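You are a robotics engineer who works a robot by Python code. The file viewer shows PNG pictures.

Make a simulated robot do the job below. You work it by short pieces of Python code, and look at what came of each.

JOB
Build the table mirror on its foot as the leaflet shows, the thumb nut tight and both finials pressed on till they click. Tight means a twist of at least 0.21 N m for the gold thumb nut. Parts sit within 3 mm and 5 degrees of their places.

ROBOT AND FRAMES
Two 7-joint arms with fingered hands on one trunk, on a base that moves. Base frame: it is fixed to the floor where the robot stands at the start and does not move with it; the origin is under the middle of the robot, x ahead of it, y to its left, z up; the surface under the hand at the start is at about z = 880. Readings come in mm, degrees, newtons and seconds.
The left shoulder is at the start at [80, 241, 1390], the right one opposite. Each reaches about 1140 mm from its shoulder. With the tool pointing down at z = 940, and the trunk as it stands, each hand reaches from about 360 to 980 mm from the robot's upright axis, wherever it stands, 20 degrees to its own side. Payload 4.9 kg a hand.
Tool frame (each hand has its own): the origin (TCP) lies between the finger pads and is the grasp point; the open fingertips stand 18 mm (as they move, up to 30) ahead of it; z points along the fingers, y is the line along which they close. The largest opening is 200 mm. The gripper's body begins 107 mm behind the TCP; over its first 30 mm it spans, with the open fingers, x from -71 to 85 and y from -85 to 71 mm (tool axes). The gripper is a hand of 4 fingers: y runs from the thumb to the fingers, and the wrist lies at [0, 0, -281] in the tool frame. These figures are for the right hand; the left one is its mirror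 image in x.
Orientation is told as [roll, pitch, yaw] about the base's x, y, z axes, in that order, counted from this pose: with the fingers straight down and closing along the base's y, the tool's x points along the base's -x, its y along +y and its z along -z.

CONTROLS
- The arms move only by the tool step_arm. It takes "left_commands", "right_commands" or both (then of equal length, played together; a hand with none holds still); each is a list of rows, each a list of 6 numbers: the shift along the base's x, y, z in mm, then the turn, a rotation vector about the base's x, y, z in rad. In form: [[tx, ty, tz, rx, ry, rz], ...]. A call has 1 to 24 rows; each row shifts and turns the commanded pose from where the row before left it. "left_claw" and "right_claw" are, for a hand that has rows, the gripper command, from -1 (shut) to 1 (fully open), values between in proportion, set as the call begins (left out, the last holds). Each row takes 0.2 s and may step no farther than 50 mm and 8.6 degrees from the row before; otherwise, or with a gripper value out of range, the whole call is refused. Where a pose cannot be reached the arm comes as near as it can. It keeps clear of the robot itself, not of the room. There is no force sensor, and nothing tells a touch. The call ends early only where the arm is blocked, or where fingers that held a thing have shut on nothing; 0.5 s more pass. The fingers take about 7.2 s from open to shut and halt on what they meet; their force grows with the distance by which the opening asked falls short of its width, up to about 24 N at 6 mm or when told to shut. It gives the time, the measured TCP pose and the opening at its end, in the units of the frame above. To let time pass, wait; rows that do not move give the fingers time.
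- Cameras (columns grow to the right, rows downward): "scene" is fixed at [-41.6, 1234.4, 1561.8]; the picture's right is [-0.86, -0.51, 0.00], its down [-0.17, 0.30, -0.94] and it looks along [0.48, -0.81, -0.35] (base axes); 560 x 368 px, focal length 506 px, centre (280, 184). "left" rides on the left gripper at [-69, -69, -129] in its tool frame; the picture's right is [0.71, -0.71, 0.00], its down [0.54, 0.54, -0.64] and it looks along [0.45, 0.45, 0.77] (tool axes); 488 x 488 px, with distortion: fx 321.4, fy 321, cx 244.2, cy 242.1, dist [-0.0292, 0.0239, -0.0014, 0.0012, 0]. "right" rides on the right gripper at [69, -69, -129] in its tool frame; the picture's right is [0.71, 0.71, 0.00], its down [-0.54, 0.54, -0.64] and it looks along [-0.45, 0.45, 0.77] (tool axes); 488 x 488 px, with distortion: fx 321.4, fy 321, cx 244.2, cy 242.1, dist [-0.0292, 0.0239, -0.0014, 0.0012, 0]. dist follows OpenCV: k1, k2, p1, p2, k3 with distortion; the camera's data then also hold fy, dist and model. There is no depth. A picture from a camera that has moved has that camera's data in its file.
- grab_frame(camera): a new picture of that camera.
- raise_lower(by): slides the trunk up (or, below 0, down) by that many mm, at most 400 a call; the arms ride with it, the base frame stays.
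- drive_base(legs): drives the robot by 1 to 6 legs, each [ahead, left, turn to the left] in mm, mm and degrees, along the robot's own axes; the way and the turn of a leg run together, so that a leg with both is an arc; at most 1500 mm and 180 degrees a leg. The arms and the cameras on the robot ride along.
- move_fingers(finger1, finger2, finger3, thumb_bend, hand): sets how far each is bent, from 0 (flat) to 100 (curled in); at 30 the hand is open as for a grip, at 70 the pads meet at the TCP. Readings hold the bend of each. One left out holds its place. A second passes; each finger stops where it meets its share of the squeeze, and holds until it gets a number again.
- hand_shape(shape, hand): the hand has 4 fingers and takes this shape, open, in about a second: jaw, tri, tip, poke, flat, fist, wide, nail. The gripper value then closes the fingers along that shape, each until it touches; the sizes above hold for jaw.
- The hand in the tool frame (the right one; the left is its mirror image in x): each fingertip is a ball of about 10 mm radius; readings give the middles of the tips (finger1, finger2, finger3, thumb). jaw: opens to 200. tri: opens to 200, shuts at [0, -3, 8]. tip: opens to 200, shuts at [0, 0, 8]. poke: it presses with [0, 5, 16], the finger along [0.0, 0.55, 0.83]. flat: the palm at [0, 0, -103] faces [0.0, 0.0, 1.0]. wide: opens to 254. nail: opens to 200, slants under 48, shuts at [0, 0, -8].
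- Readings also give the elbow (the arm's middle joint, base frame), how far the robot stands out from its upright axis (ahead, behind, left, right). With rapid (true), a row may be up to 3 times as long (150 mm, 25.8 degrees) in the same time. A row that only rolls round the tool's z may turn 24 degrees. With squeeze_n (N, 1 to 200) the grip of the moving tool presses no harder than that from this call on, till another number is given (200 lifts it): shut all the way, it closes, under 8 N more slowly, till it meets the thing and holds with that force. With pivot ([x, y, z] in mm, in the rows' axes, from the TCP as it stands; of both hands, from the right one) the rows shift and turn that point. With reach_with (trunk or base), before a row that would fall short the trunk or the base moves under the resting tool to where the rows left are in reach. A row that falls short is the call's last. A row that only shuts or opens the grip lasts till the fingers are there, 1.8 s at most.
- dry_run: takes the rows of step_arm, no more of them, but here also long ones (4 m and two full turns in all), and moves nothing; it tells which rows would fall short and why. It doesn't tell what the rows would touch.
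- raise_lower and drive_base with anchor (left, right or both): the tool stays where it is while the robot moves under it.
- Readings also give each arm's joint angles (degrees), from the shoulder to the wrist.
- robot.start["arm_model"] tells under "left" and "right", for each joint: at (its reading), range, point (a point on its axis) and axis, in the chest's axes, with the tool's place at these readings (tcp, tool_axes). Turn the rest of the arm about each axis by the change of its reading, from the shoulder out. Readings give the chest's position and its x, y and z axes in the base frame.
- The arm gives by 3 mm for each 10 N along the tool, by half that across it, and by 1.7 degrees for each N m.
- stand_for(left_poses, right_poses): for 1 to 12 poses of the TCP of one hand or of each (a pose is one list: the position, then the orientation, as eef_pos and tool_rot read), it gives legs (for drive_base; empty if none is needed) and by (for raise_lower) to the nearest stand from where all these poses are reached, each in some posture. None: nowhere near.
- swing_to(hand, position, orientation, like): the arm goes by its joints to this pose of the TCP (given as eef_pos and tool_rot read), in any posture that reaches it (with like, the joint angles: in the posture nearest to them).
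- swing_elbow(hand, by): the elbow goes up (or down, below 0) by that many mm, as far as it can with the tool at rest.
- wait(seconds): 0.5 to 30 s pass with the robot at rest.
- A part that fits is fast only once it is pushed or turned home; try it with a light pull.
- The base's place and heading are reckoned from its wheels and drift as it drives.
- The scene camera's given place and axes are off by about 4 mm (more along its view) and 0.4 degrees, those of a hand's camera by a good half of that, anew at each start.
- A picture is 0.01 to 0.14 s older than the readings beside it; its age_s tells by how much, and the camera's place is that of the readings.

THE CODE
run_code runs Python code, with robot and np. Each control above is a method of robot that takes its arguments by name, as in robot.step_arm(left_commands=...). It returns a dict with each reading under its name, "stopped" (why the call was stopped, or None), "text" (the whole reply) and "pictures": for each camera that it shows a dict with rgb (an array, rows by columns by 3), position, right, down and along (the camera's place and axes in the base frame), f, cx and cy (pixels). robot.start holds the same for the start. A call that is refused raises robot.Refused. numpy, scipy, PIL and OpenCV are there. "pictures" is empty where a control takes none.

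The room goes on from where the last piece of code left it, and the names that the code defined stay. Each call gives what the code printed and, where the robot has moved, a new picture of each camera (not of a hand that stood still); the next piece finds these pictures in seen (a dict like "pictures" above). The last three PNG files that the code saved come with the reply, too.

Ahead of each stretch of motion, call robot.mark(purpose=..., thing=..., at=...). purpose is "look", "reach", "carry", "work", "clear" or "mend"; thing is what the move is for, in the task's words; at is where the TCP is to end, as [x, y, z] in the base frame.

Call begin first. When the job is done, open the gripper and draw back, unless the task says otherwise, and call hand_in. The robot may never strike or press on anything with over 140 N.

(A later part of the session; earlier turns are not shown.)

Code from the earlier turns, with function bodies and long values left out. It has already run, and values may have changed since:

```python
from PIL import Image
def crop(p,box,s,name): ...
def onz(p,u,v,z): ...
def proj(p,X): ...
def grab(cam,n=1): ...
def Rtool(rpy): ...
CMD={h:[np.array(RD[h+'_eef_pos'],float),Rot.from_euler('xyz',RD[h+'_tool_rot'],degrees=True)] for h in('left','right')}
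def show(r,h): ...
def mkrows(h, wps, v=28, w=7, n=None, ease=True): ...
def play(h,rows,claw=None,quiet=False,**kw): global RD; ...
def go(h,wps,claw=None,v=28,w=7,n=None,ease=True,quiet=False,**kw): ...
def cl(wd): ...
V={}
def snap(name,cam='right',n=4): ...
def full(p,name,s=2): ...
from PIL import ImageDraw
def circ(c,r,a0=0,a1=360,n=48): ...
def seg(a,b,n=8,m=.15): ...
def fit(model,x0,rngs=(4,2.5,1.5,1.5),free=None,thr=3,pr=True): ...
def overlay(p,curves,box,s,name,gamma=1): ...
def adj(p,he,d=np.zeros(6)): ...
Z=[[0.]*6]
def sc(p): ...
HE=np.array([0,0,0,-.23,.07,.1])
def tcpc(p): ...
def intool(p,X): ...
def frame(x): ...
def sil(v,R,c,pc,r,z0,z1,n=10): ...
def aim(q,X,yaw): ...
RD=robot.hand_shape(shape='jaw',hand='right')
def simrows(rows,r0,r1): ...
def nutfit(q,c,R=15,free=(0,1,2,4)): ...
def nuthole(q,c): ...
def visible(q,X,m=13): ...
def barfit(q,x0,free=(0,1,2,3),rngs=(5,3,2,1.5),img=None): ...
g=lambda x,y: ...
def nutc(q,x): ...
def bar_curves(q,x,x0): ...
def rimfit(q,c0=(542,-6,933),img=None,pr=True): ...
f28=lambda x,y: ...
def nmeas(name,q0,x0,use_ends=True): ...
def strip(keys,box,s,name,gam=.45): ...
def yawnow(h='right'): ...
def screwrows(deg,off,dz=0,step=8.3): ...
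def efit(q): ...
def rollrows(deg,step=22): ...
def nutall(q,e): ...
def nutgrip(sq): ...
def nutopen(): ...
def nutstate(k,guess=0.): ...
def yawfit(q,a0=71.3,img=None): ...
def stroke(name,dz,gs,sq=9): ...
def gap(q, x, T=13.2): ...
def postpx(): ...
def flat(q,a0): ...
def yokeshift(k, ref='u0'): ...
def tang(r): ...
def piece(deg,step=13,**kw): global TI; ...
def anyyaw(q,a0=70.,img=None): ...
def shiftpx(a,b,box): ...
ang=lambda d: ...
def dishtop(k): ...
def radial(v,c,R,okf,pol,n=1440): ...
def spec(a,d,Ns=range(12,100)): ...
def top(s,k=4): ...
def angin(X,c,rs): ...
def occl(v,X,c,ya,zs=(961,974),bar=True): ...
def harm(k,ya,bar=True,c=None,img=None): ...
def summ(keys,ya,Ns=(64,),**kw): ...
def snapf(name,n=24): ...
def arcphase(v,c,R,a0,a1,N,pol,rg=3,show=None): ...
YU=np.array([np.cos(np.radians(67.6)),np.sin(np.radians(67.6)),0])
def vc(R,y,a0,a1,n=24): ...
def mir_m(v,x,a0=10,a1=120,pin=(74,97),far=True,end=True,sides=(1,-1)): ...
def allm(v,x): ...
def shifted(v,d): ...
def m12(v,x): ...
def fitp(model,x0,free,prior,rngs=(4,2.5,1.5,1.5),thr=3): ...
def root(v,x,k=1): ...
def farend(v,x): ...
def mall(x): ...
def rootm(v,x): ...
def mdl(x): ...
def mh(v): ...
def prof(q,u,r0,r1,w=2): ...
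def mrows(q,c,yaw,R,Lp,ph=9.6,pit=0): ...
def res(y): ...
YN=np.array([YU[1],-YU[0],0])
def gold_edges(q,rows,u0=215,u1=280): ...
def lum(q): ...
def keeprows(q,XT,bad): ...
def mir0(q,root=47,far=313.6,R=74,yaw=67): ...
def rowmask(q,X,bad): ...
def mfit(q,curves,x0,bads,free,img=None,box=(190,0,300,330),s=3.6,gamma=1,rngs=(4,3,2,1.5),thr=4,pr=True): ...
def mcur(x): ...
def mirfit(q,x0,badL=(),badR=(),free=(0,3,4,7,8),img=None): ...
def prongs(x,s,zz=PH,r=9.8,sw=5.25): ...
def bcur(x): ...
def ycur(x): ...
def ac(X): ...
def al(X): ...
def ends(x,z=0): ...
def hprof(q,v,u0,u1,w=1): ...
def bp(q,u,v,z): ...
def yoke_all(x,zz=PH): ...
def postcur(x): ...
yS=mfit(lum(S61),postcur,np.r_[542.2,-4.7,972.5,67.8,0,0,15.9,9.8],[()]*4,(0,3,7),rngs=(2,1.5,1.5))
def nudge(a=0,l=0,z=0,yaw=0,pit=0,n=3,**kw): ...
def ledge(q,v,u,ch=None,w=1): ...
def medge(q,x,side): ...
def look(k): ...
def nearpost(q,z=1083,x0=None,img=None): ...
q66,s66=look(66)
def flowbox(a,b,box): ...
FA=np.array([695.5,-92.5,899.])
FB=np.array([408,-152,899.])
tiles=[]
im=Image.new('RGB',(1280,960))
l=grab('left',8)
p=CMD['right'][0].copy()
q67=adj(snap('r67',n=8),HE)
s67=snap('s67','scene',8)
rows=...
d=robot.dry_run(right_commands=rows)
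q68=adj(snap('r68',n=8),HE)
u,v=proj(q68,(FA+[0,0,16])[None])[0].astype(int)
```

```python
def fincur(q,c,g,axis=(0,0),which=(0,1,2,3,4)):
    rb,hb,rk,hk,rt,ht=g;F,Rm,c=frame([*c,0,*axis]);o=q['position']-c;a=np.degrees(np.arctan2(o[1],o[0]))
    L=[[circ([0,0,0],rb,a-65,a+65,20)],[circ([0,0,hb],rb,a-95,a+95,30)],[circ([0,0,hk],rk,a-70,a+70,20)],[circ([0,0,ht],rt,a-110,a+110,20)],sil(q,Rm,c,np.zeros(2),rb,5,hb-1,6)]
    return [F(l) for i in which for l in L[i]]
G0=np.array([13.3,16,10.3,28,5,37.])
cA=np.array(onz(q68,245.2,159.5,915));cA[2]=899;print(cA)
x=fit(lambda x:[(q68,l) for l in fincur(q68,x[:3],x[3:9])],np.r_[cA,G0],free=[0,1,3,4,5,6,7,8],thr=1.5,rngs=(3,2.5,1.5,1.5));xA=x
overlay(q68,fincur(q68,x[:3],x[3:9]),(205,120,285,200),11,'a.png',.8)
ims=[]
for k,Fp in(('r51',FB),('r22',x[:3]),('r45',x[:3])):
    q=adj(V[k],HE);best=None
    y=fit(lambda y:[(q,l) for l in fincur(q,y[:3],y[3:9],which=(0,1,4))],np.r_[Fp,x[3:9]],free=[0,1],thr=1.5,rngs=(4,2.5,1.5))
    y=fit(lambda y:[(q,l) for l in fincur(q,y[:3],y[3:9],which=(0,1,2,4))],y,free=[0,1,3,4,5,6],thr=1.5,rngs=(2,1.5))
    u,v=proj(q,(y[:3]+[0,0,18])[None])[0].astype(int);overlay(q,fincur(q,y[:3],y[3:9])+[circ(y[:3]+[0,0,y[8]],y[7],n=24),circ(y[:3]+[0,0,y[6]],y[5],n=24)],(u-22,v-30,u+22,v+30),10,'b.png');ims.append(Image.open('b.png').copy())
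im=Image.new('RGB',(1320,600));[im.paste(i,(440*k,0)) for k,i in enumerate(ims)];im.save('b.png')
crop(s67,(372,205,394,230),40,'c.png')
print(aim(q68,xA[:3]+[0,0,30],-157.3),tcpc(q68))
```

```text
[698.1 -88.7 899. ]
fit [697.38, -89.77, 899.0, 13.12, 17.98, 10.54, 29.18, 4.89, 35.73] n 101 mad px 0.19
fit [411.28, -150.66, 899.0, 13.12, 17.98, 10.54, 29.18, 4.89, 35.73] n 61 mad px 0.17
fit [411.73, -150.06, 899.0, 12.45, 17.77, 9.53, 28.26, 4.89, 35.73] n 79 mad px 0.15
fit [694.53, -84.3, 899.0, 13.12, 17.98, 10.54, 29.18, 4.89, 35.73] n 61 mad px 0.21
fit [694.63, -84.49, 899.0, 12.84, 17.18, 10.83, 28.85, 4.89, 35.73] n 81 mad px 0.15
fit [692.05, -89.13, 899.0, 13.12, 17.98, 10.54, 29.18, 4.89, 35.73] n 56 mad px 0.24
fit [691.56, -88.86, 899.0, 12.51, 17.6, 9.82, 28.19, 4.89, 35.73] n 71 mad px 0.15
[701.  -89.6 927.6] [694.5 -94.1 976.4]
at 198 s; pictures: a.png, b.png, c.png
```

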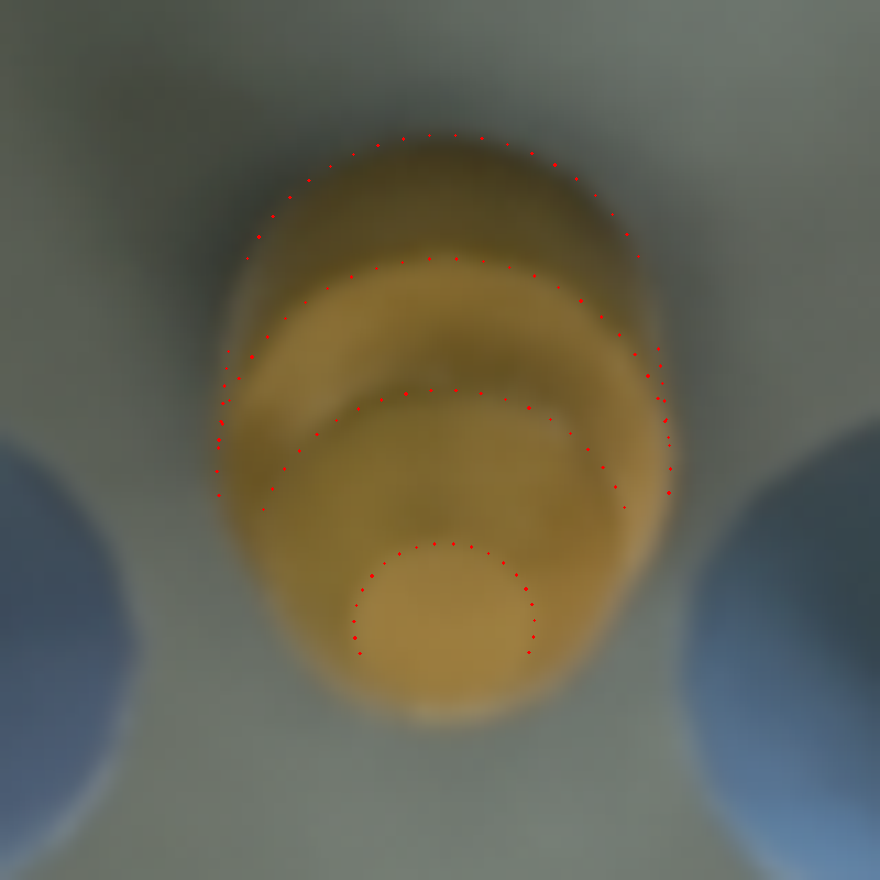

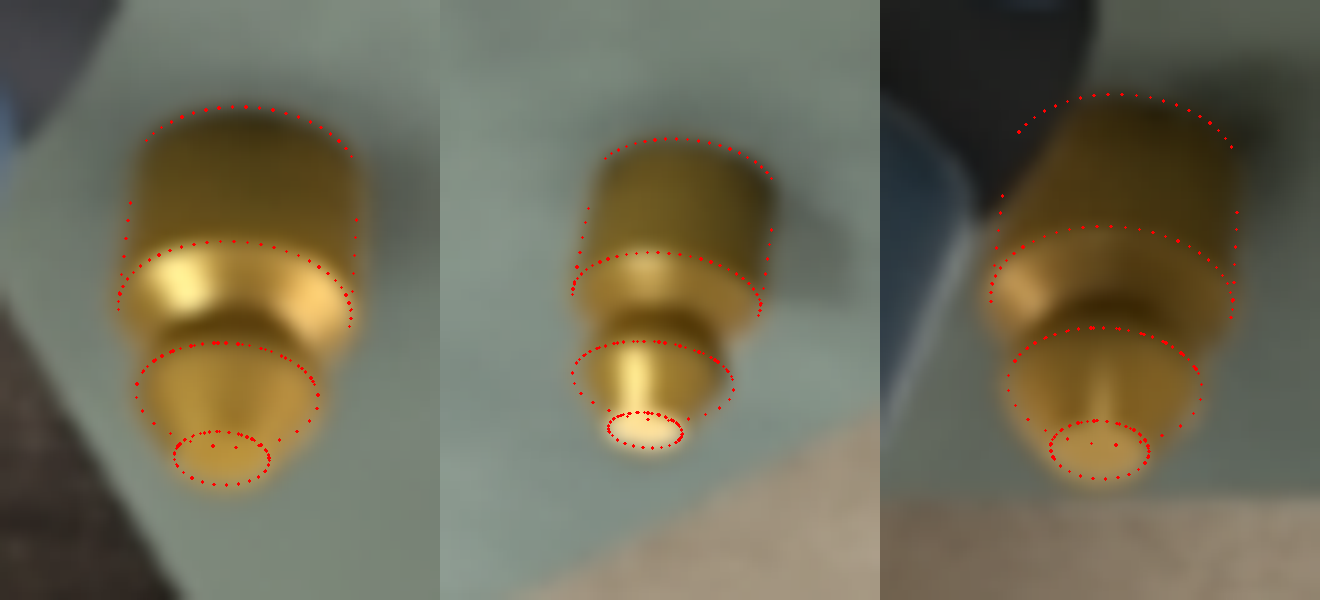

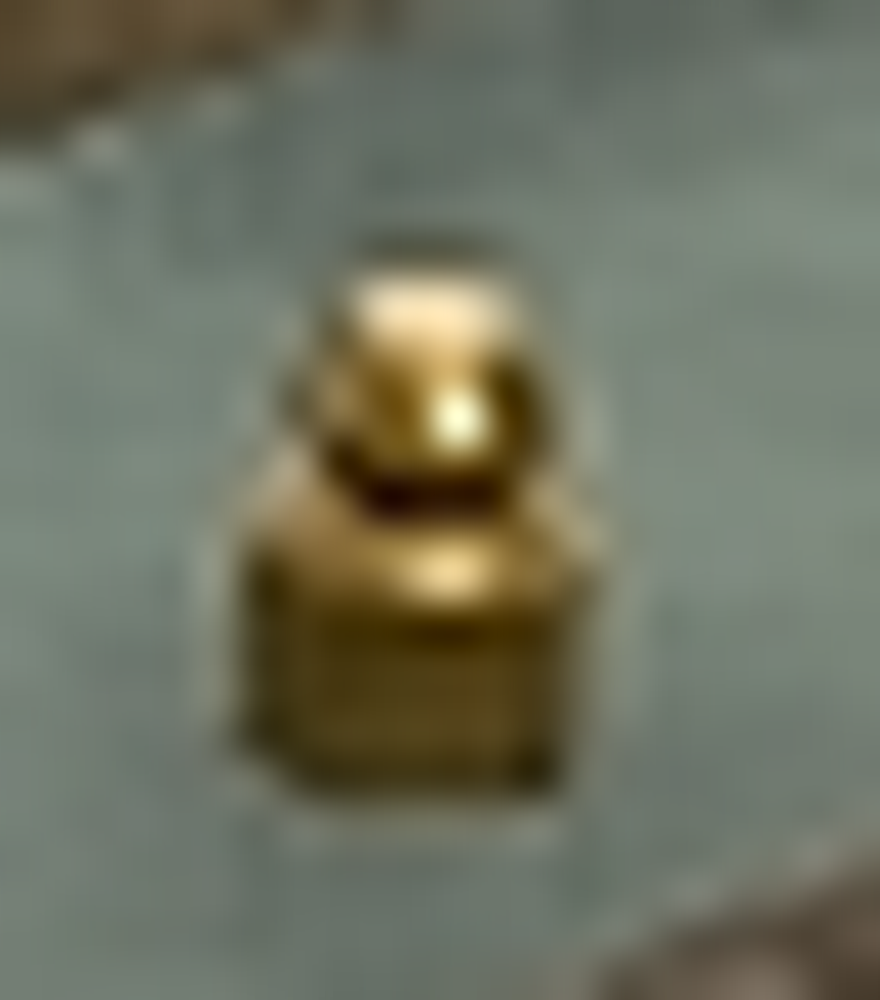

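```python
go('right',[([700.3,-90.6,955],-157.3),([700.3,-90.6,928.5],-157.3)],v=14,claw=cl(36))
q69=adj(snap('r69',n=8),HE)
G=np.array([13.1,17.9,10.3,28.9,4.9,35.8])
def fA(x): return [(q68,l) for l in fincur(q68,x[:3],x[3:9])]+[(shifted(q69,x[9]*YN),l) for l in fincur(shifted(q69,x[9]*YN),x[:3],x[3:9],which=(0,1,2,3))]
x9=fit(lambda x:[(q69,l) for l in fincur(q69,x[:3],G,which=(0,1,2,3))],np.r_[xA[:3]],free=[0,1],thr=1.5,rngs=(6,4,2.5,1.5))
overlay(q69,fincur(q69,x9[:3],G),(170,140,320,290),7,'a.png',.8)
print(intool(q69,x9[:3]+[0,0,25]),tcpc(q69),tcpc(q69)-tcpc(q68))
for z in(893,895,897,899,901):
    a=np.array(onz(q68,*proj(q68,(xA[:3]+[0,0,18])[None])[0],z+18));b=np.array(onz(q69,*proj(q69,(x9[:3]+[0,0,18])[None])[0],z+18));print(z,a,b,round((a-b)@YU,2),intool(q69,b))
```

```text
t 199.6 stop None pos [697.1, -91.6, 929.8] rot [0.0, 0.0, -157.3] cmd [700.3 -90.6 928.5] [   0.     0.  -157.3] w 36.5
   tips [[27.0, -0.4, 7.6], [0.2, 27.0, 7.7], [-27.8, -0.1, 7.8], [-0.7, -27.0, 8.0]] bend [63.0, 63.0, 63.0, 63.0] q [31.9, 76.9, -98.8, 92.8, 76.2, -81.9, 130.1] elb [468.0, -436.5, 1282.1]
fit [696.65, -87.22, 899.0] n 78 mad px 0.33
[ 1.7 -2.8  4.5] [696.2 -90.5 928.5] [  1.7   3.6 -47.9]
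893 [696.3 -92.5 911. ] [695.1 -91.  911. ] -0.99 [-1.3 -0.  17.5]
895 [696.6 -91.6 913. ] [695.6 -89.7 913. ] -1.35 [-0.3 -1.  15.5]
897 [697.  -90.7 915. ] [696.1 -88.5 915. ] -1.72 [ 0.7 -1.9 13.5]
899 [697.4 -89.8 917. ] [696.7 -87.2 917. ] -2.08 [ 1.7 -2.8 11.5]
901 [697.7 -88.8 919. ] [697.2 -86.  919. ] -2.44 [ 2.6 -3.8  9.5]
at 200 s; pictures: scene, right, a.png
```

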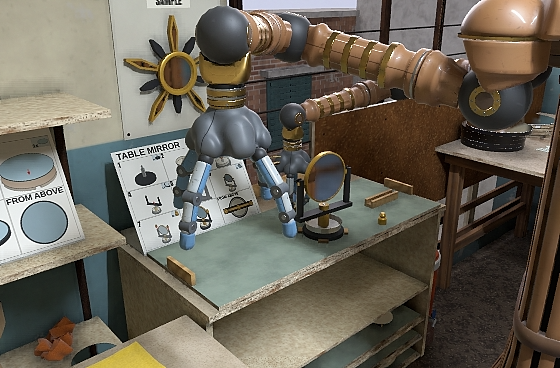

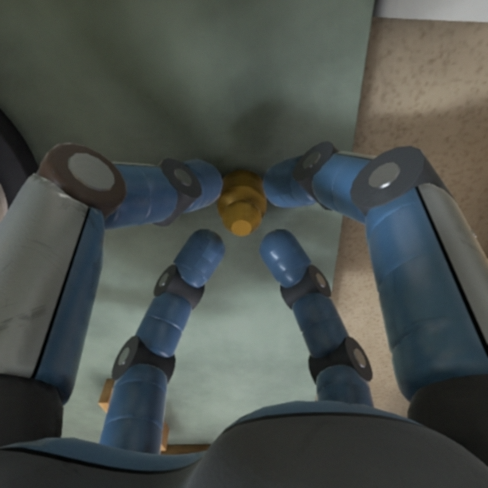

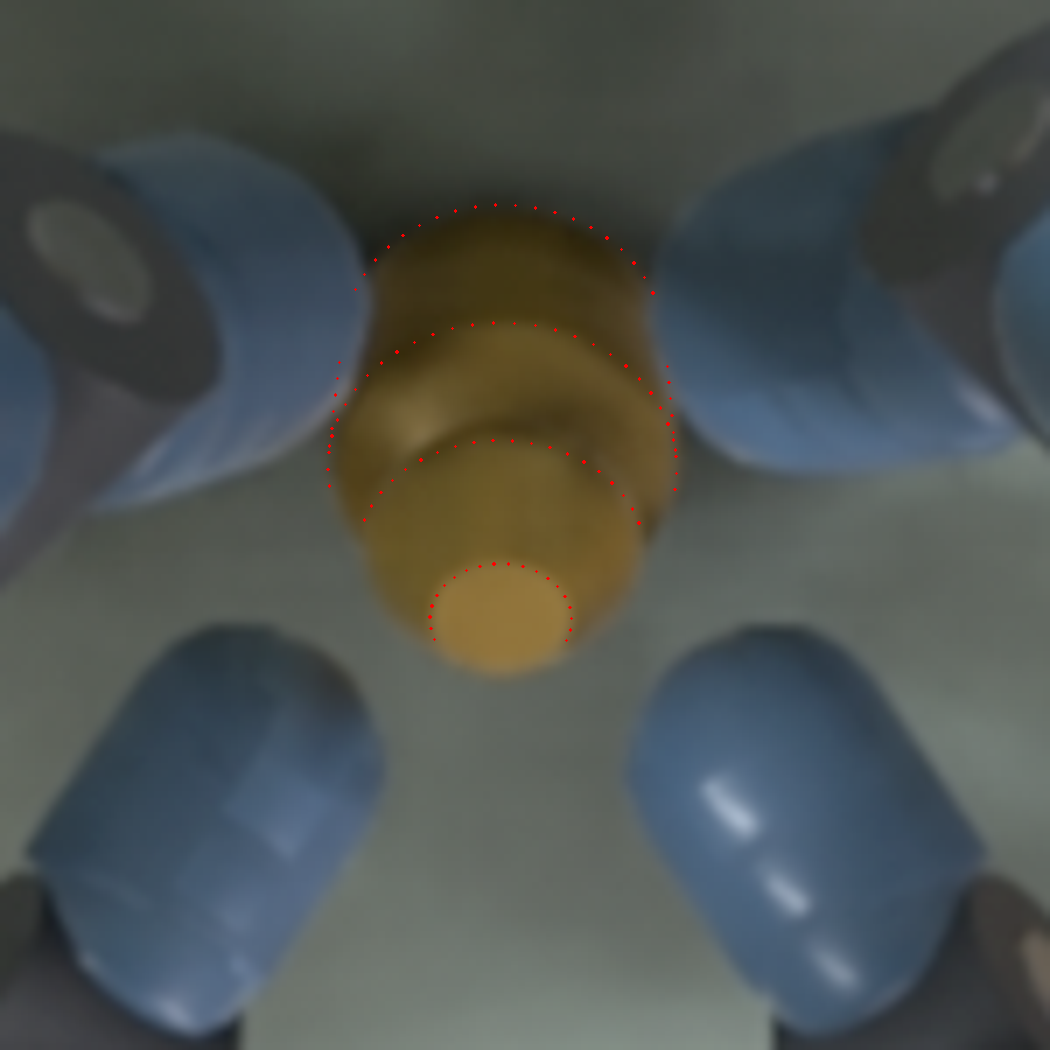

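```python
play('right',Z,claw=-1,squeeze_n=16)
q70=adj(snap('r70',n=8),HE);overlay(q70,[],(170,140,320,290),7,'a.png',.7)
```

```text
t 201.3 stop None pos [697.1, -91.7, 929.8] rot [0.0, 0.1, -157.3] cmd [700.3 -90.6 928.5] [   0.     0.  -157.3] w 13.6
   tips [[16.6, 1.1, 7.4], [0.8, 18.9, 8.7], [-15.7, 0.1, 9.1], [0.2, -14.7, 8.1]] bend [67.0, 67.0, 67.0, 68.0] q [31.9, 76.9, -98.8, 92.8, 76.2, -81.9, 130.2] elb [468.0, -436.5, 1282.1]
at 201 s; pictures: scene, right, a.png
```

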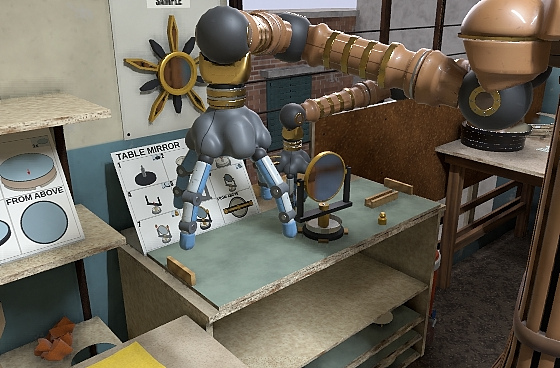

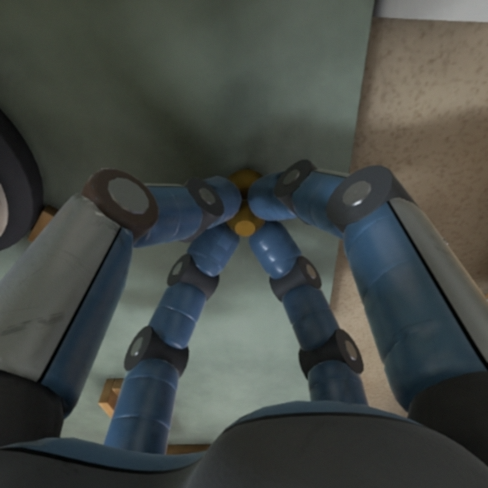

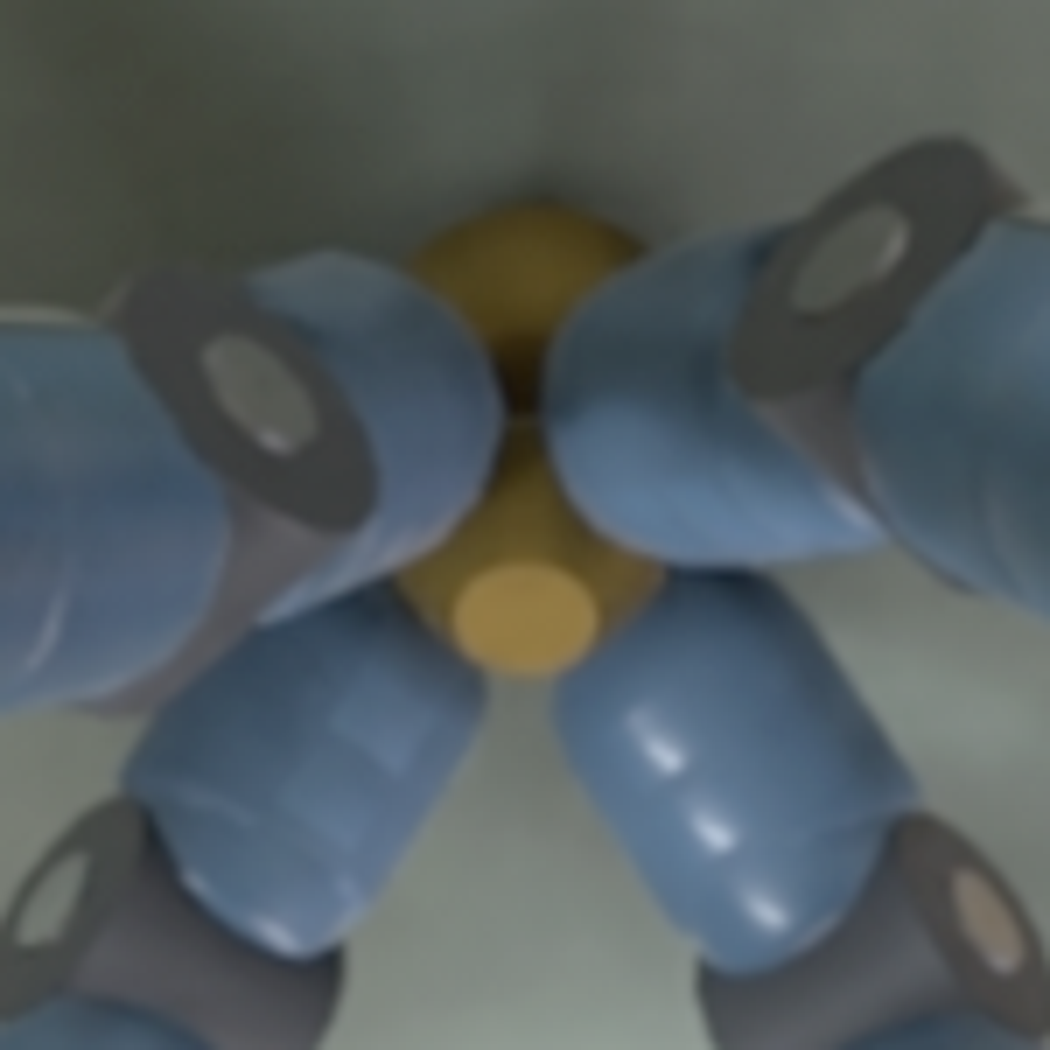

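```python
robot.mark(purpose="carry",thing="first finial",at=[574,78,1110])
rows=mkrows('right',[([700.3,-90.6,945],-157.3)],n=3,ease=False);rows=[[0,0,3,0,0,0],[0,0,8,0,0,0]]
sav=[CMD['right'][0].copy(),CMD['right'][1]];CMD['right'][0]=CMD['right'][0]+[0,0,11]
rows+=mkrows('right',[([698,-85,1005],-157.3),([668,-28,1100],-157.3),([618,48,1144],-157.3),([586,72,1146],-157.3),([576.5,78.3,1139],-157.3)],v=25);CMD['right'][0]=sav[0]
d=robot.dry_run(right_commands=rows);print(d['text'][:60],simrows(rows,17,17))
play('right',rows)
q71=adj(snap('r71',n=8),HE);s71=snap('s71','scene',10);overlay(q71,[],(170,60,320,260),6,'a.png',.65);crop(s71,(275,135,335,205),16,'b.png')
```

```text
every row is in reach
right fingertips at the last pose, as  [(113, 450), (113, 446), (113, 441), (112, 430), (113, 416), (111, 400), (104, 380), (94, 360), (87, 340), (83, 321), (75, 300), (61, 277), (53, 254), (46, 231), (41, 208), (37, 187), (35, 174), (31, 169)]
t 205.4 stop None pos [573.9, 78.8, 1137.9] rot [0.1, 0.1, -157.3] cmd [ 576.5   78.3 1139. ] [   0.     0.  -157.3] w 12.4
   tips [[17.5, -1.1, 7.4], [0.2, 18.8, 6.8], [-15.7, 0.1, 9.1], [0.2, -14.7, 8.1]] bend [67.0, 66.0, 67.0, 68.0] q [17.2, 89.9, -85.6, 106.4, 90.8, -94.3, 156.5] elb [519.3, -334.1, 1388.9]
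at 205 s; pictures: scene, right, a.png, b.png
```

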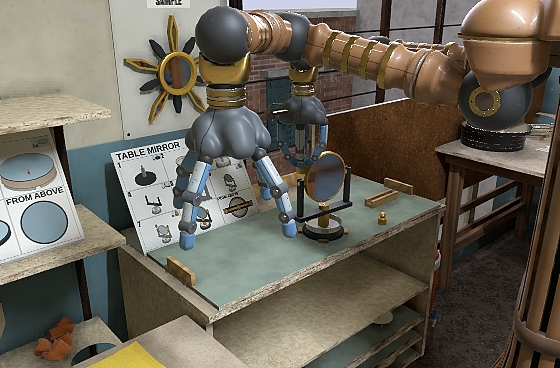

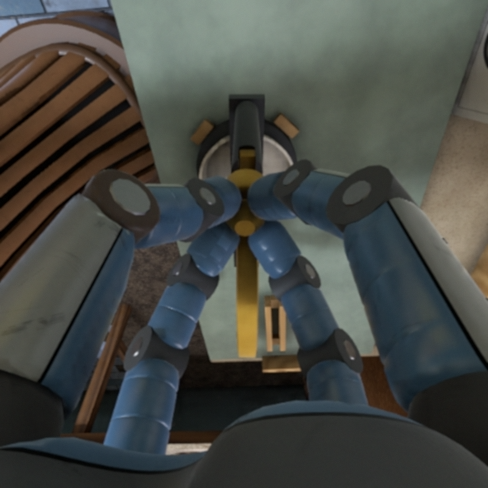

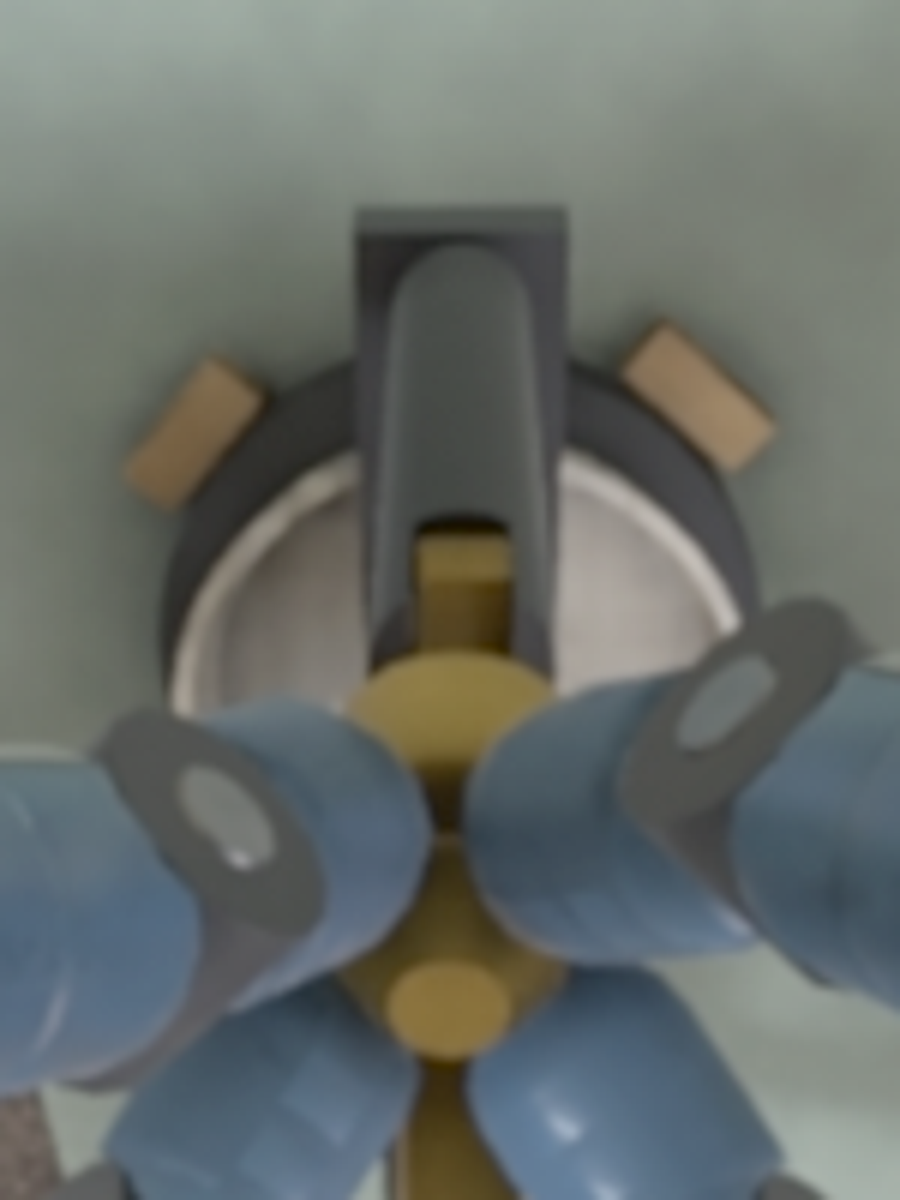

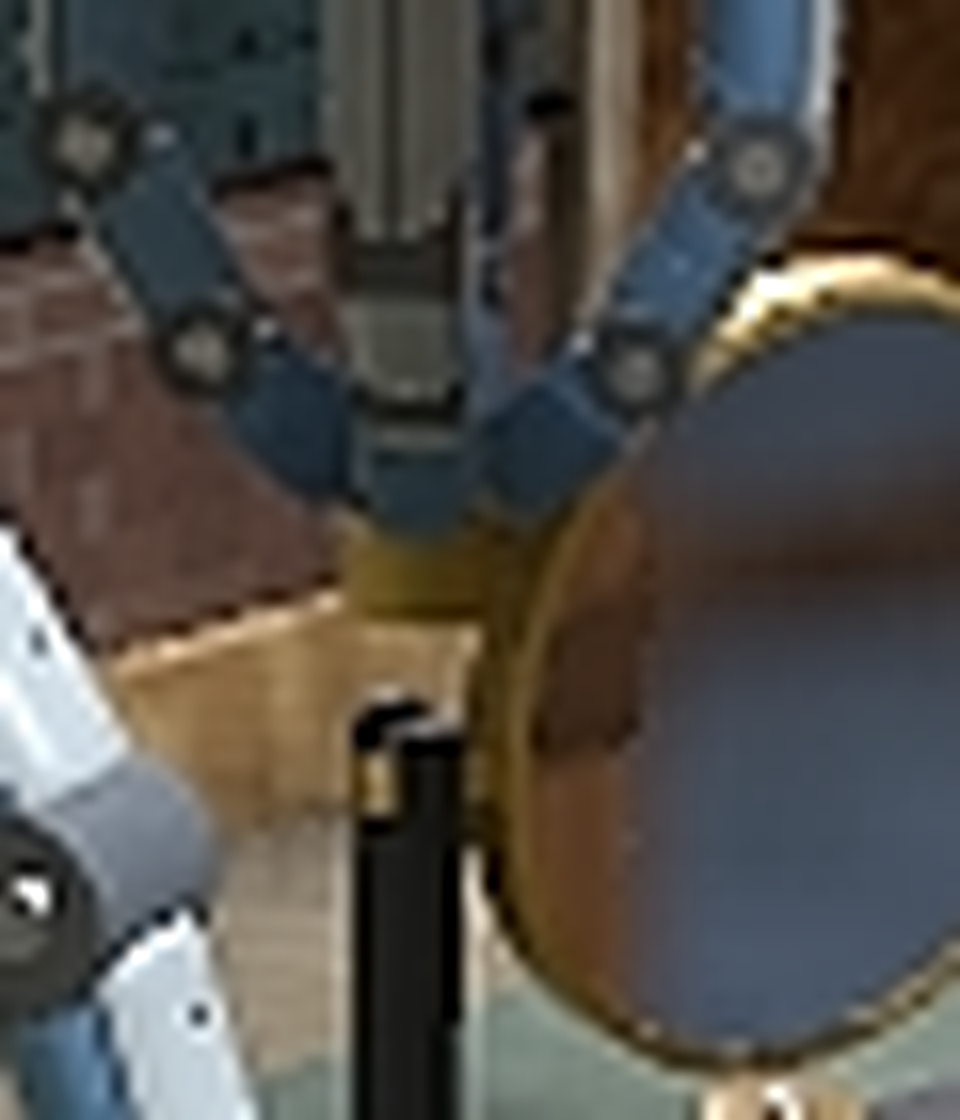

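```python
def finpose(q,zb=32.5,img=None,aw=42):
    t=tcpc(q);Rt=Rtool(q['rpy']);o=q['position']-t;a=np.degrees(np.arctan2(o[1],o[0]))
    b0=t+Rt@[1.9,-.2,zb];t0=t+Rt@[1.9,-.2,zb-G[5]]
    b=fit(lambda x:[(q,circ(x,G[0],a-aw,a+aw,20))],b0,free=[0,1],thr=2,rngs=(5,3,2,1.5),pr=False)
    tp=fit(lambda x:[(q,circ(x[:3],x[3],0,360,32))],np.r_[t0,G[4]],free=[0,1,3],thr=2,rngs=(5,3,2,1.5),pr=False)
    print('fin bottom',round(ac(b),2),round(al(b),2),round(b[2],1),'top',round(ac(tp),2),round(al(tp),2),'r',round(tp[3],2),'tool',intool(q,b),intool(q,tp[:3]))
    return b,tp,[circ(b,G[0],a-aw,a+aw,20),circ(tp[:3],tp[3],0,360,32)]
b,tp,C=finpose(q70);b,tp,C=finpose(q71)
def pcur(q):
    def f(x):
        F,Rm,c=frame(x);pc=np.array([91.2,0])
        return [F(l) for l in sil(q,Rm,c,pc,9.8,10,85,14)]+[F(circ([91.2,0,0],9.8,-60,60,12)),F(circ([91.2,0,x[7]],9.8,-24,24,8)),F(seg([103.1,-15,0],[103.1,15,0],8,.1)),F(seg([103.1,-15,-13.4],[103.1,15,-13.4],8,.1))]+[F(seg([70,s*15.9,0],[102,s*15.9,0],10,0)) for s in(1,-1)]+[F(seg([15,s*15.9,0],[50,s*15.9,0],10,0)) for s in(1,-1)]+[F(circ([0,0,-39.5],56.45,a,a+45,14)) for a in(25,-70)]
    return f
y71=mfit(lum(q71),pcur(q71),np.r_[541.7,-5.6,972.5,67.8,0,0,15.9,94],[()]*12,(0,1,2,3,4,7),thr=1.5,rngs=(5,3,2,1.5))
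F,Rm,c=frame(y71);PT=Rm@[91.2,0,110.5]+c;print('post top',ac(PT),al(PT),PT[2],tcpc(q71))
overlay(q71,C+pcur(q71)(y71)+prongs(y71,1,110.5),(190,85,305,245),7.5,'a.png',.6)
S=sc(s71);d=np.r_[yS[:2],0]-[541.5,-5.3,0]+1.2*YN
overlay(S,yoke_all(yS,110.3)+[circ(b+d,G[0]),circ(b+d+[0,0,18],G[0])],(288,160,316,192),32,'b.png',.8)
for v in(169,170,171,172,173): print(v,S['rgb'][v,293:310].astype(int)[:,[0,2]].T.tolist())
hprof(S,190,293,310,2)
```

```text
fin bottom 177.19 -18.2 895.8 top 176.39 -19.1 r 5.06 tool [ 2.   0.1 32.5] [ 0.9  0.1 -3.3]
fin bottom -2.27 92.64 1104.7 top -3.08 91.66 r 5.04 tool [ 2.3 -0.2 32.5] [ 1.1 -0.  -3.3]
fit [542.06, -3.53, 973.67, 68.07, -0.51, 0.0, 15.9, 98.92] n 123 mad px 0.26
post top -1.8920117735140367 93.0404539961414 1084.1630907787899 [ 572.6   80.2 1137.2]
169 [[85, 80, 74, 101, 105, 97, 88, 75, 65, 62, 63, 62, 59, 59, 53, 50, 66], [55, 51, 40, 54, 46, 39, 38, 35, 30, 24, 20, 14, 13, 19, 15, 8, 15]]
170 [[84, 84, 74, 96, 109, 104, 95, 81, 73, 69, 71, 68, 62, 59, 56, 52, 82], [53, 51, 37, 46, 45, 35, 30, 23, 20, 16, 17, 14, 12, 14, 13, 5, 27]]
171 [[81, 70, 61, 102, 112, 104, 96, 82, 74, 69, 70, 68, 61, 67, 63, 64, 93], [45, 31, 16, 46, 45, 33, 28, 20, 17, 13, 13, 13, 10, 21, 17, 13, 37]]
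172 [[97, 136, 204, 145, 112, 105, 98, 82, 72, 69, 69, 65, 60, 63, 59, 74, 95], [50, 85, 147, 81, 42, 33, 30, 20, 15, 13, 12, 11, 9, 16, 11, 20, 40]]
173 [[178, 157, 146, 127, 116, 95, 87, 72, 61, 57, 54, 57, 59, 64, 58, 88, 87], [117, 93, 80, 59, 45, 24, 19, 9, 3, 1, 0, 2, 9, 18, 8, 34, 35]]
190 [(293, 130), (294, 131), (295, 135), (296, 151), (297, 16), (298, 24), (299, 28), (300, 26), (301, 23), (302, 17), (303, 7), (304, 182), (305, 73), (306, 28), (307, 64), (308, 73), (309, 69)]
at 205 s; pictures: a.png, b.png
```

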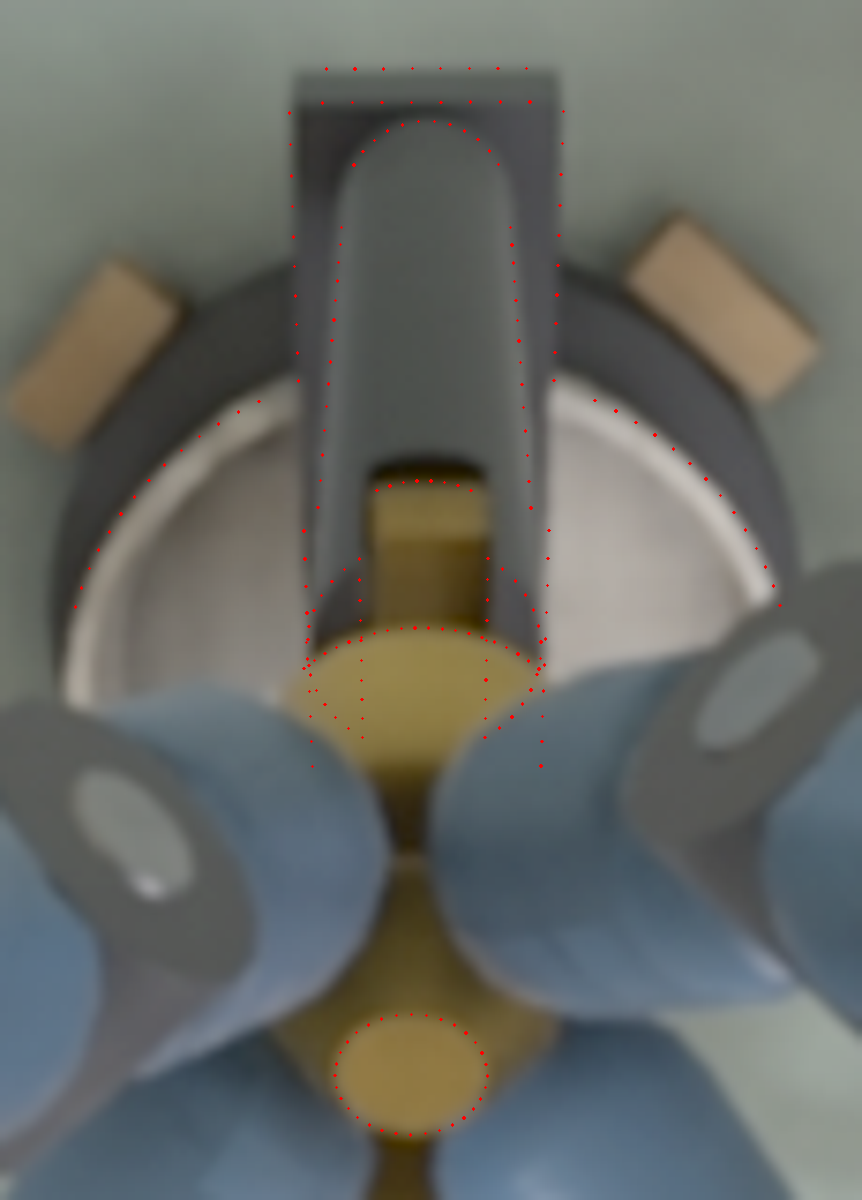

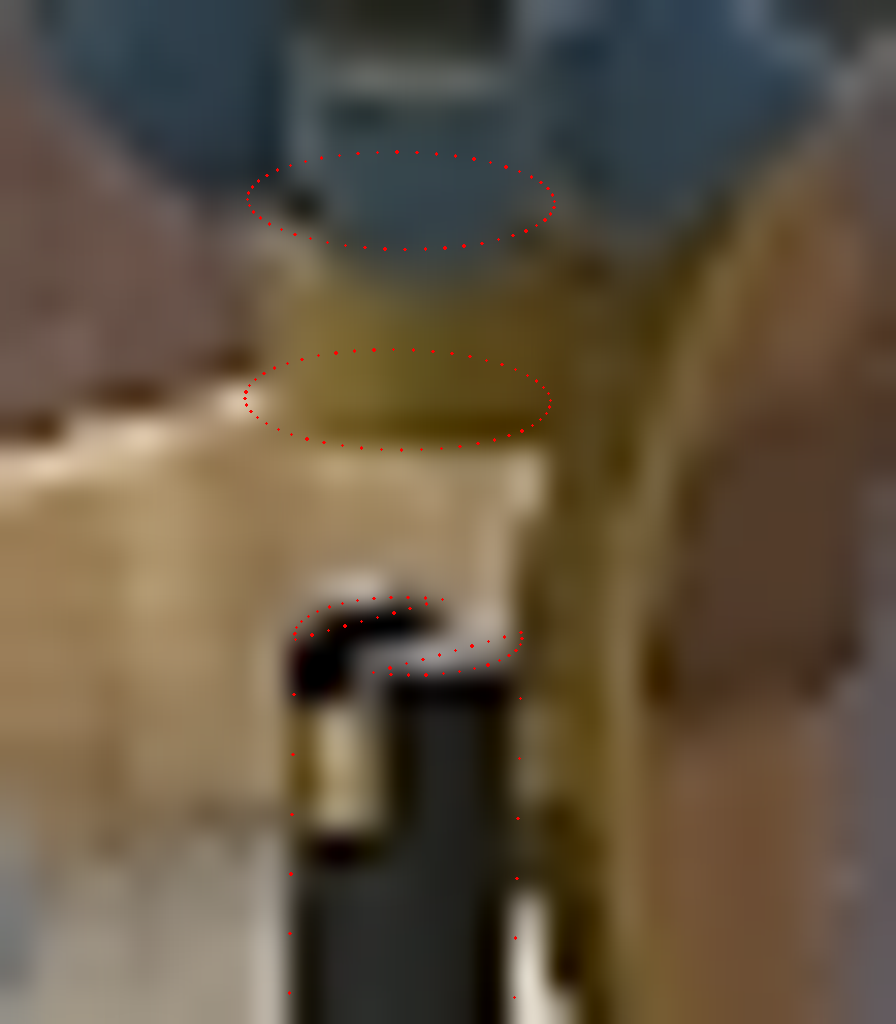

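```python
nudge(.4,.7,-18,n=6)
def postfit(q,x0,top=75):
    def f(x):
        F,Rm,c=frame(x);pc=np.array([91.2,0])
        return [F(l) for l in sil(q,Rm,c,pc,9.8,10,top,14)]+[F(circ([91.2,0,0],9.8,-60,60,12)),F(seg([103.1,-15,0],[103.1,15,0],8,.1)),F(seg([103.1,-15,-13.4],[103.1,15,-13.4],8,.1))]+[F(seg([70,s*15.9,0],[102,s*15.9,0],10,0)) for s in(1,-1)]+[F(circ([0,0,-39.5],56.45,a,a+35,14)) for a in(25,-60)]
    y=mfit(lum(q),f,x0,[()]*12,(0,1,2,3,4),thr=1.5,rngs=(5,3,2,1.5));F,Rm,c=frame(y);PT=Rm@[91.2,0,110.5]+c
    print('post top',round(ac(PT),2),round(al(PT),2),round(PT[2],2),'tcp',tcpc(q));return y,PT,f(y)
def look2(k):
    q=adj(snap('r%d'%k,n=8),HE);s=snap('s%d'%k,'scene',10);b,tp,C=finpose(q);y,PT,C2=postfit(q,y71)
    overlay(q,C,(190,85,305,245),7.5,'a.png',.6);crop(s,(286,160,318,196),28,'b.png')
    a=lum(q)['rgb'][150:176,243:250,0].mean(1);print([(150+i,int(round(x))) for i,x in enumerate(a)])
    return q,s
q72,s72=look2(72)
for v in range(174,184): print(v,np.round(lum(s72)['rgb'][v,292:310,0]).astype(int).tolist(),s72['rgb'][v,292:300,2].tolist())
```

```text
t 206.8 stop None pos [575.6, 78.1, 1121.9] rot [0.0, 0.0, -157.3] cmd [ 577.1   78.8 1121. ] [   0.     0.  -157.3] w 12.4
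   tips [[16.8, 0.6, 6.9], [0.2, 18.8, 6.8], [-17.2, -0.2, 10.0], [0.2, -14.7, 8.1]] bend [68.0, 66.0, 67.0, 68.0] q [17.4, 88.6, -86.6, 106.4, 89.4, -93.6, 156.2] elb [517.0, -336.8, 1377.4]
fin bottom -0.43 90.15 1089.8 top -1.61 89.13 r 5.03 tool [ 2.2  0.4 32.5] [ 0.7  0.3 -3.3]
fit [542.0, -5.16, 977.27, 68.06, -0.49, 0.0, 15.9, 98.92] n 103 mad px 0.30
post top -1.26 91.51 1087.77 tcp [ 573.2   77.7 1122.3]
[(150, 37), (151, 36), (152, 36), (153, 37), (154, 36), (155, 30), (156, 16), (157, 5), (158, 4), (159, 14), (160, 37), (161, 54), (162, 60), (163, 61), (164, 63), (165, 65), (166, 66), (167, 57), (168, 52), (169, 69), (170, 83), (171, 87), (172, 87), (173, 88), (174, 89), (175, 89)]
174 [158, 130, 108, 114, 51, 86, 76, 71, 69, 66, 62, 53, 49, 62, 29, 24, 60, 46] [114, 86, 64, 72, 11, 48, 45, 46]
175 [133, 130, 113, 119, 39, 88, 74, 72, 68, 61, 56, 54, 49, 70, 31, 39, 62, 38] [86, 84, 69, 76, 0, 44, 29, 29]
176 [136, 133, 115, 121, 41, 89, 76, 73, 71, 62, 60, 56, 49, 57, 30, 63, 58, 38] [89, 87, 71, 79, 0, 42, 27, 25]
177 [131, 129, 114, 113, 44, 87, 81, 76, 69, 62, 59, 52, 50, 60, 24, 69, 57, 46] [85, 83, 70, 71, 1, 40, 30, 26]
178 [137, 131, 116, 104, 70, 87, 86, 78, 72, 63, 62, 53, 56, 64, 28, 78, 60, 40] [92, 87, 73, 63, 29, 43, 39, 32]
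179 [125, 123, 112, 101, 102, 28, 93, 81, 89, 76, 74, 54, 50, 33, 44, 80, 44, 40] [81, 80, 70, 61, 66, 0, 58, 46]
180 [121, 123, 116, 104, 115, 2, 1, 1, 5, 14, 12, 12, 40, 35, 44, 79, 29, 40] [80, 82, 76, 67, 83, 0, 0, 0]
181 [107, 114, 109, 104, 114, 2, 1, 9, 25, 20, 15, 11, 44, 51, 47, 79, 26, 35] [68, 74, 70, 67, 82, 0, 0, 0]
182 [105, 110, 107, 106, 112, 57, 62, 3, 21, 21, 17, 12, 69, 65, 45, 78, 52, 41] [67, 72, 69, 70, 77, 25, 35, 0]
183 [110, 111, 111, 112, 116, 65, 156, 94, 13, 22, 17, 11, 68, 62, 54, 75, 58, 61] [73, 74, 74, 76, 79, 25, 116, 66]
at 207 s; pictures: scene, right, a.png, b.png
```

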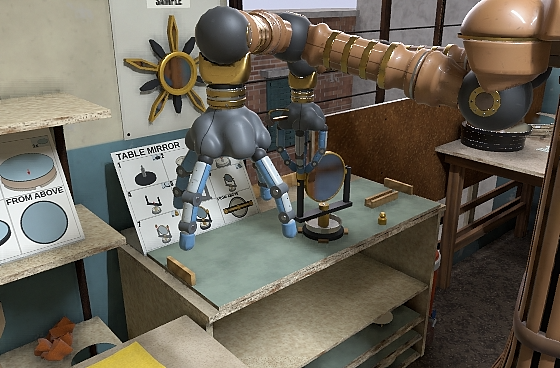

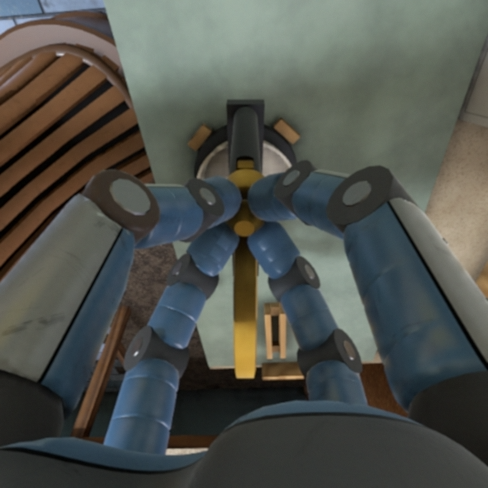

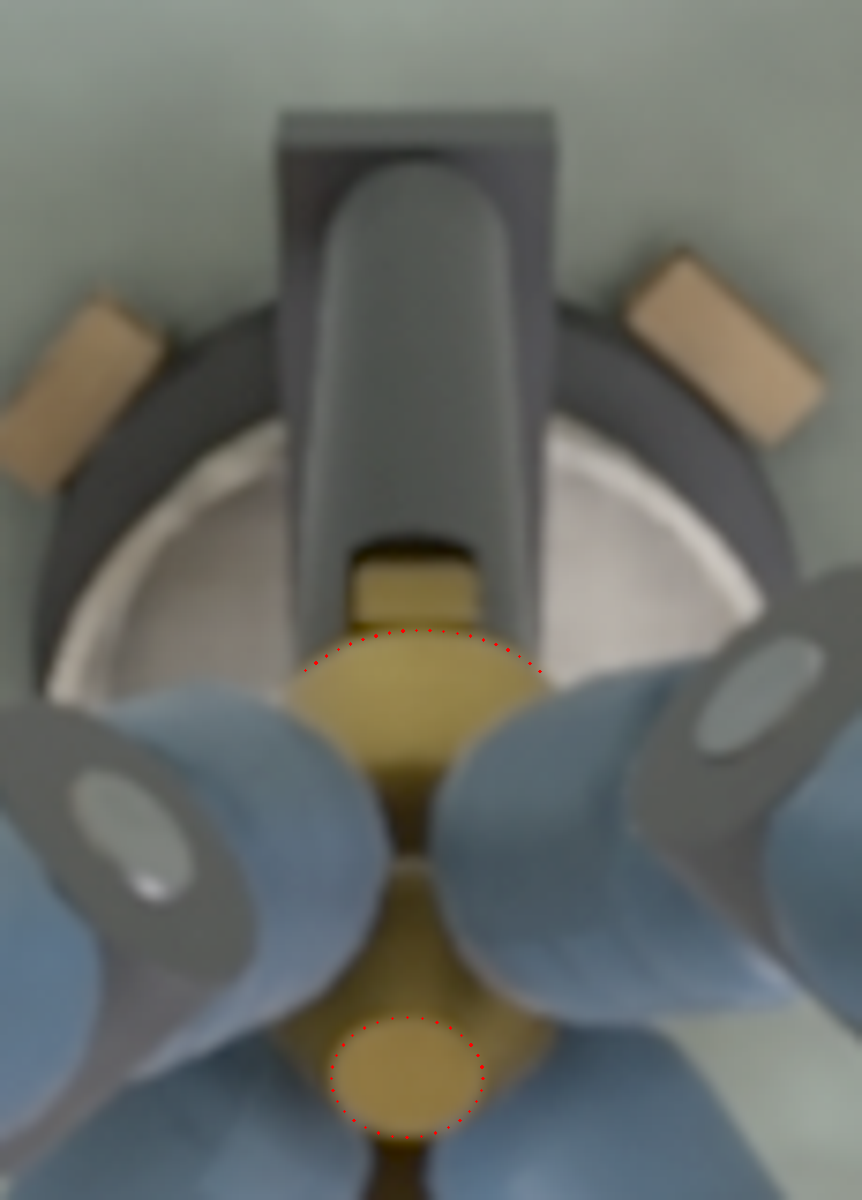

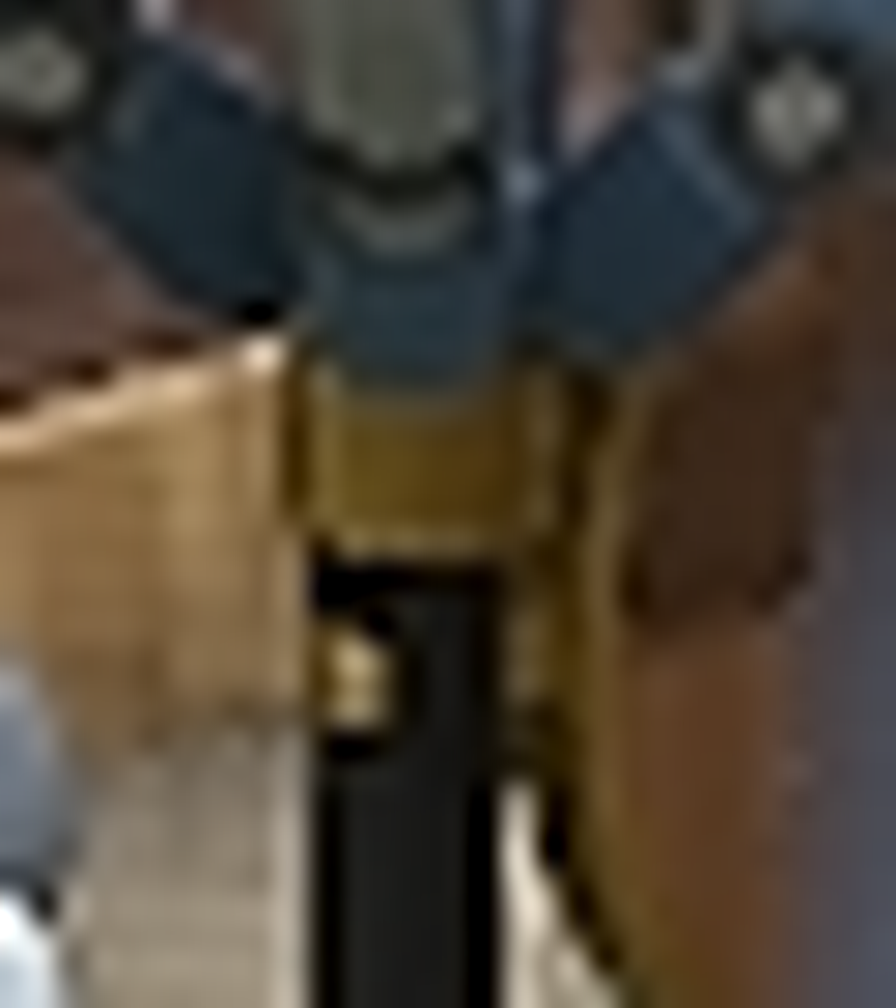

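```python
nudge(-.7,1.3,-1.0,n=2)
q73,s73=look2(73)
for v in range(175,183): print(v,np.round(lum(s73)['rgb'][v,292:310,0]).astype(int).tolist(),s73['rgb'][v,292:300,2].tolist())
print([[round(float(ledge(q,163,u,w=2)[0]),2) for u in(236.5,253.5)] for q in(q72,q73)],flowbox(q72,q73,(222,94,270,112)))
```

```text
t 207.5 stop None pos [573.4, 79.2, 1122.0] rot [0.0, 0.0, -157.3] cmd [ 577.    80.3 1120. ] [   0.     0.  -157.3] w 12.4
   tips [[16.8, 0.6, 6.9], [0.2, 18.8, 6.8], [-17.2, -0.2, 10.0], [0.2, -14.7, 8.1]] bend [68.0, 66.0, 67.0, 68.0] q [17.1, 88.6, -86.6, 106.3, 89.4, -93.6, 156.4] elb [521.2, -335.6, 1376.4]
fin bottom -2.88 92.97 1088.3 top -4.06 91.77 r 5.03 tool [ 2.1  0.2 32.5] [ 0.4  0.2 -3.3]
fit [541.16, -3.99, 975.57, 68.09, -0.47, 0.0, 15.9, 98.92] n 103 mad px 0.36
post top -2.49 92.27 1086.06 tcp [ 572.2   81.1 1120.8]
[(150, 35), (151, 35), (152, 35), (153, 35), (154, 34), (155, 34), (156, 34), (157, 33), (158, 26), (159, 12), (160, 5), (161, 6), (162, 18), (163, 39), (164, 52), (165, 56), (166, 58), (167, 61), (168, 69), (169, 80), (170, 86), (171, 88), (172, 88), (173, 89), (174, 90), (175, 89)]
175 [133, 129, 112, 114, 60, 79, 78, 70, 62, 56, 53, 47, 50, 50, 42, 44, 59, 37] [85, 83, 67, 70, 17, 36, 38, 36]
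176 [135, 135, 116, 116, 78, 81, 81, 72, 68, 60, 57, 50, 52, 47, 37, 63, 57, 39] [88, 89, 72, 73, 33, 33, 32, 26]
177 [130, 131, 115, 111, 70, 86, 82, 73, 66, 60, 54, 45, 52, 55, 27, 67, 59, 45] [84, 85, 71, 68, 25, 37, 31, 24]
178 [136, 133, 117, 104, 69, 87, 85, 74, 67, 60, 58, 46, 48, 57, 27, 78, 61, 40] [91, 89, 74, 63, 25, 40, 36, 26]
179 [123, 124, 113, 103, 89, 84, 104, 87, 76, 68, 63, 52, 53, 50, 42, 77, 44, 40] [80, 80, 71, 62, 50, 43, 64, 47]
180 [121, 124, 119, 106, 116, 3, 2, 35, 41, 39, 35, 22, 29, 33, 42, 77, 29, 39] [79, 82, 78, 67, 81, 0, 0, 11]
181 [107, 115, 111, 106, 117, 2, 1, 5, 18, 14, 13, 9, 27, 41, 43, 77, 26, 35] [66, 74, 71, 68, 83, 0, 0, 0]
182 [104, 112, 108, 111, 114, 56, 62, 2, 18, 19, 16, 11, 71, 65, 43, 77, 52, 41] [65, 72, 70, 73, 79, 22, 33, 0]
[[237.65, 252.65], [237.17, 255.87]] [1.83, 2.22]
at 208 s; pictures: scene, a.png, b.png
```

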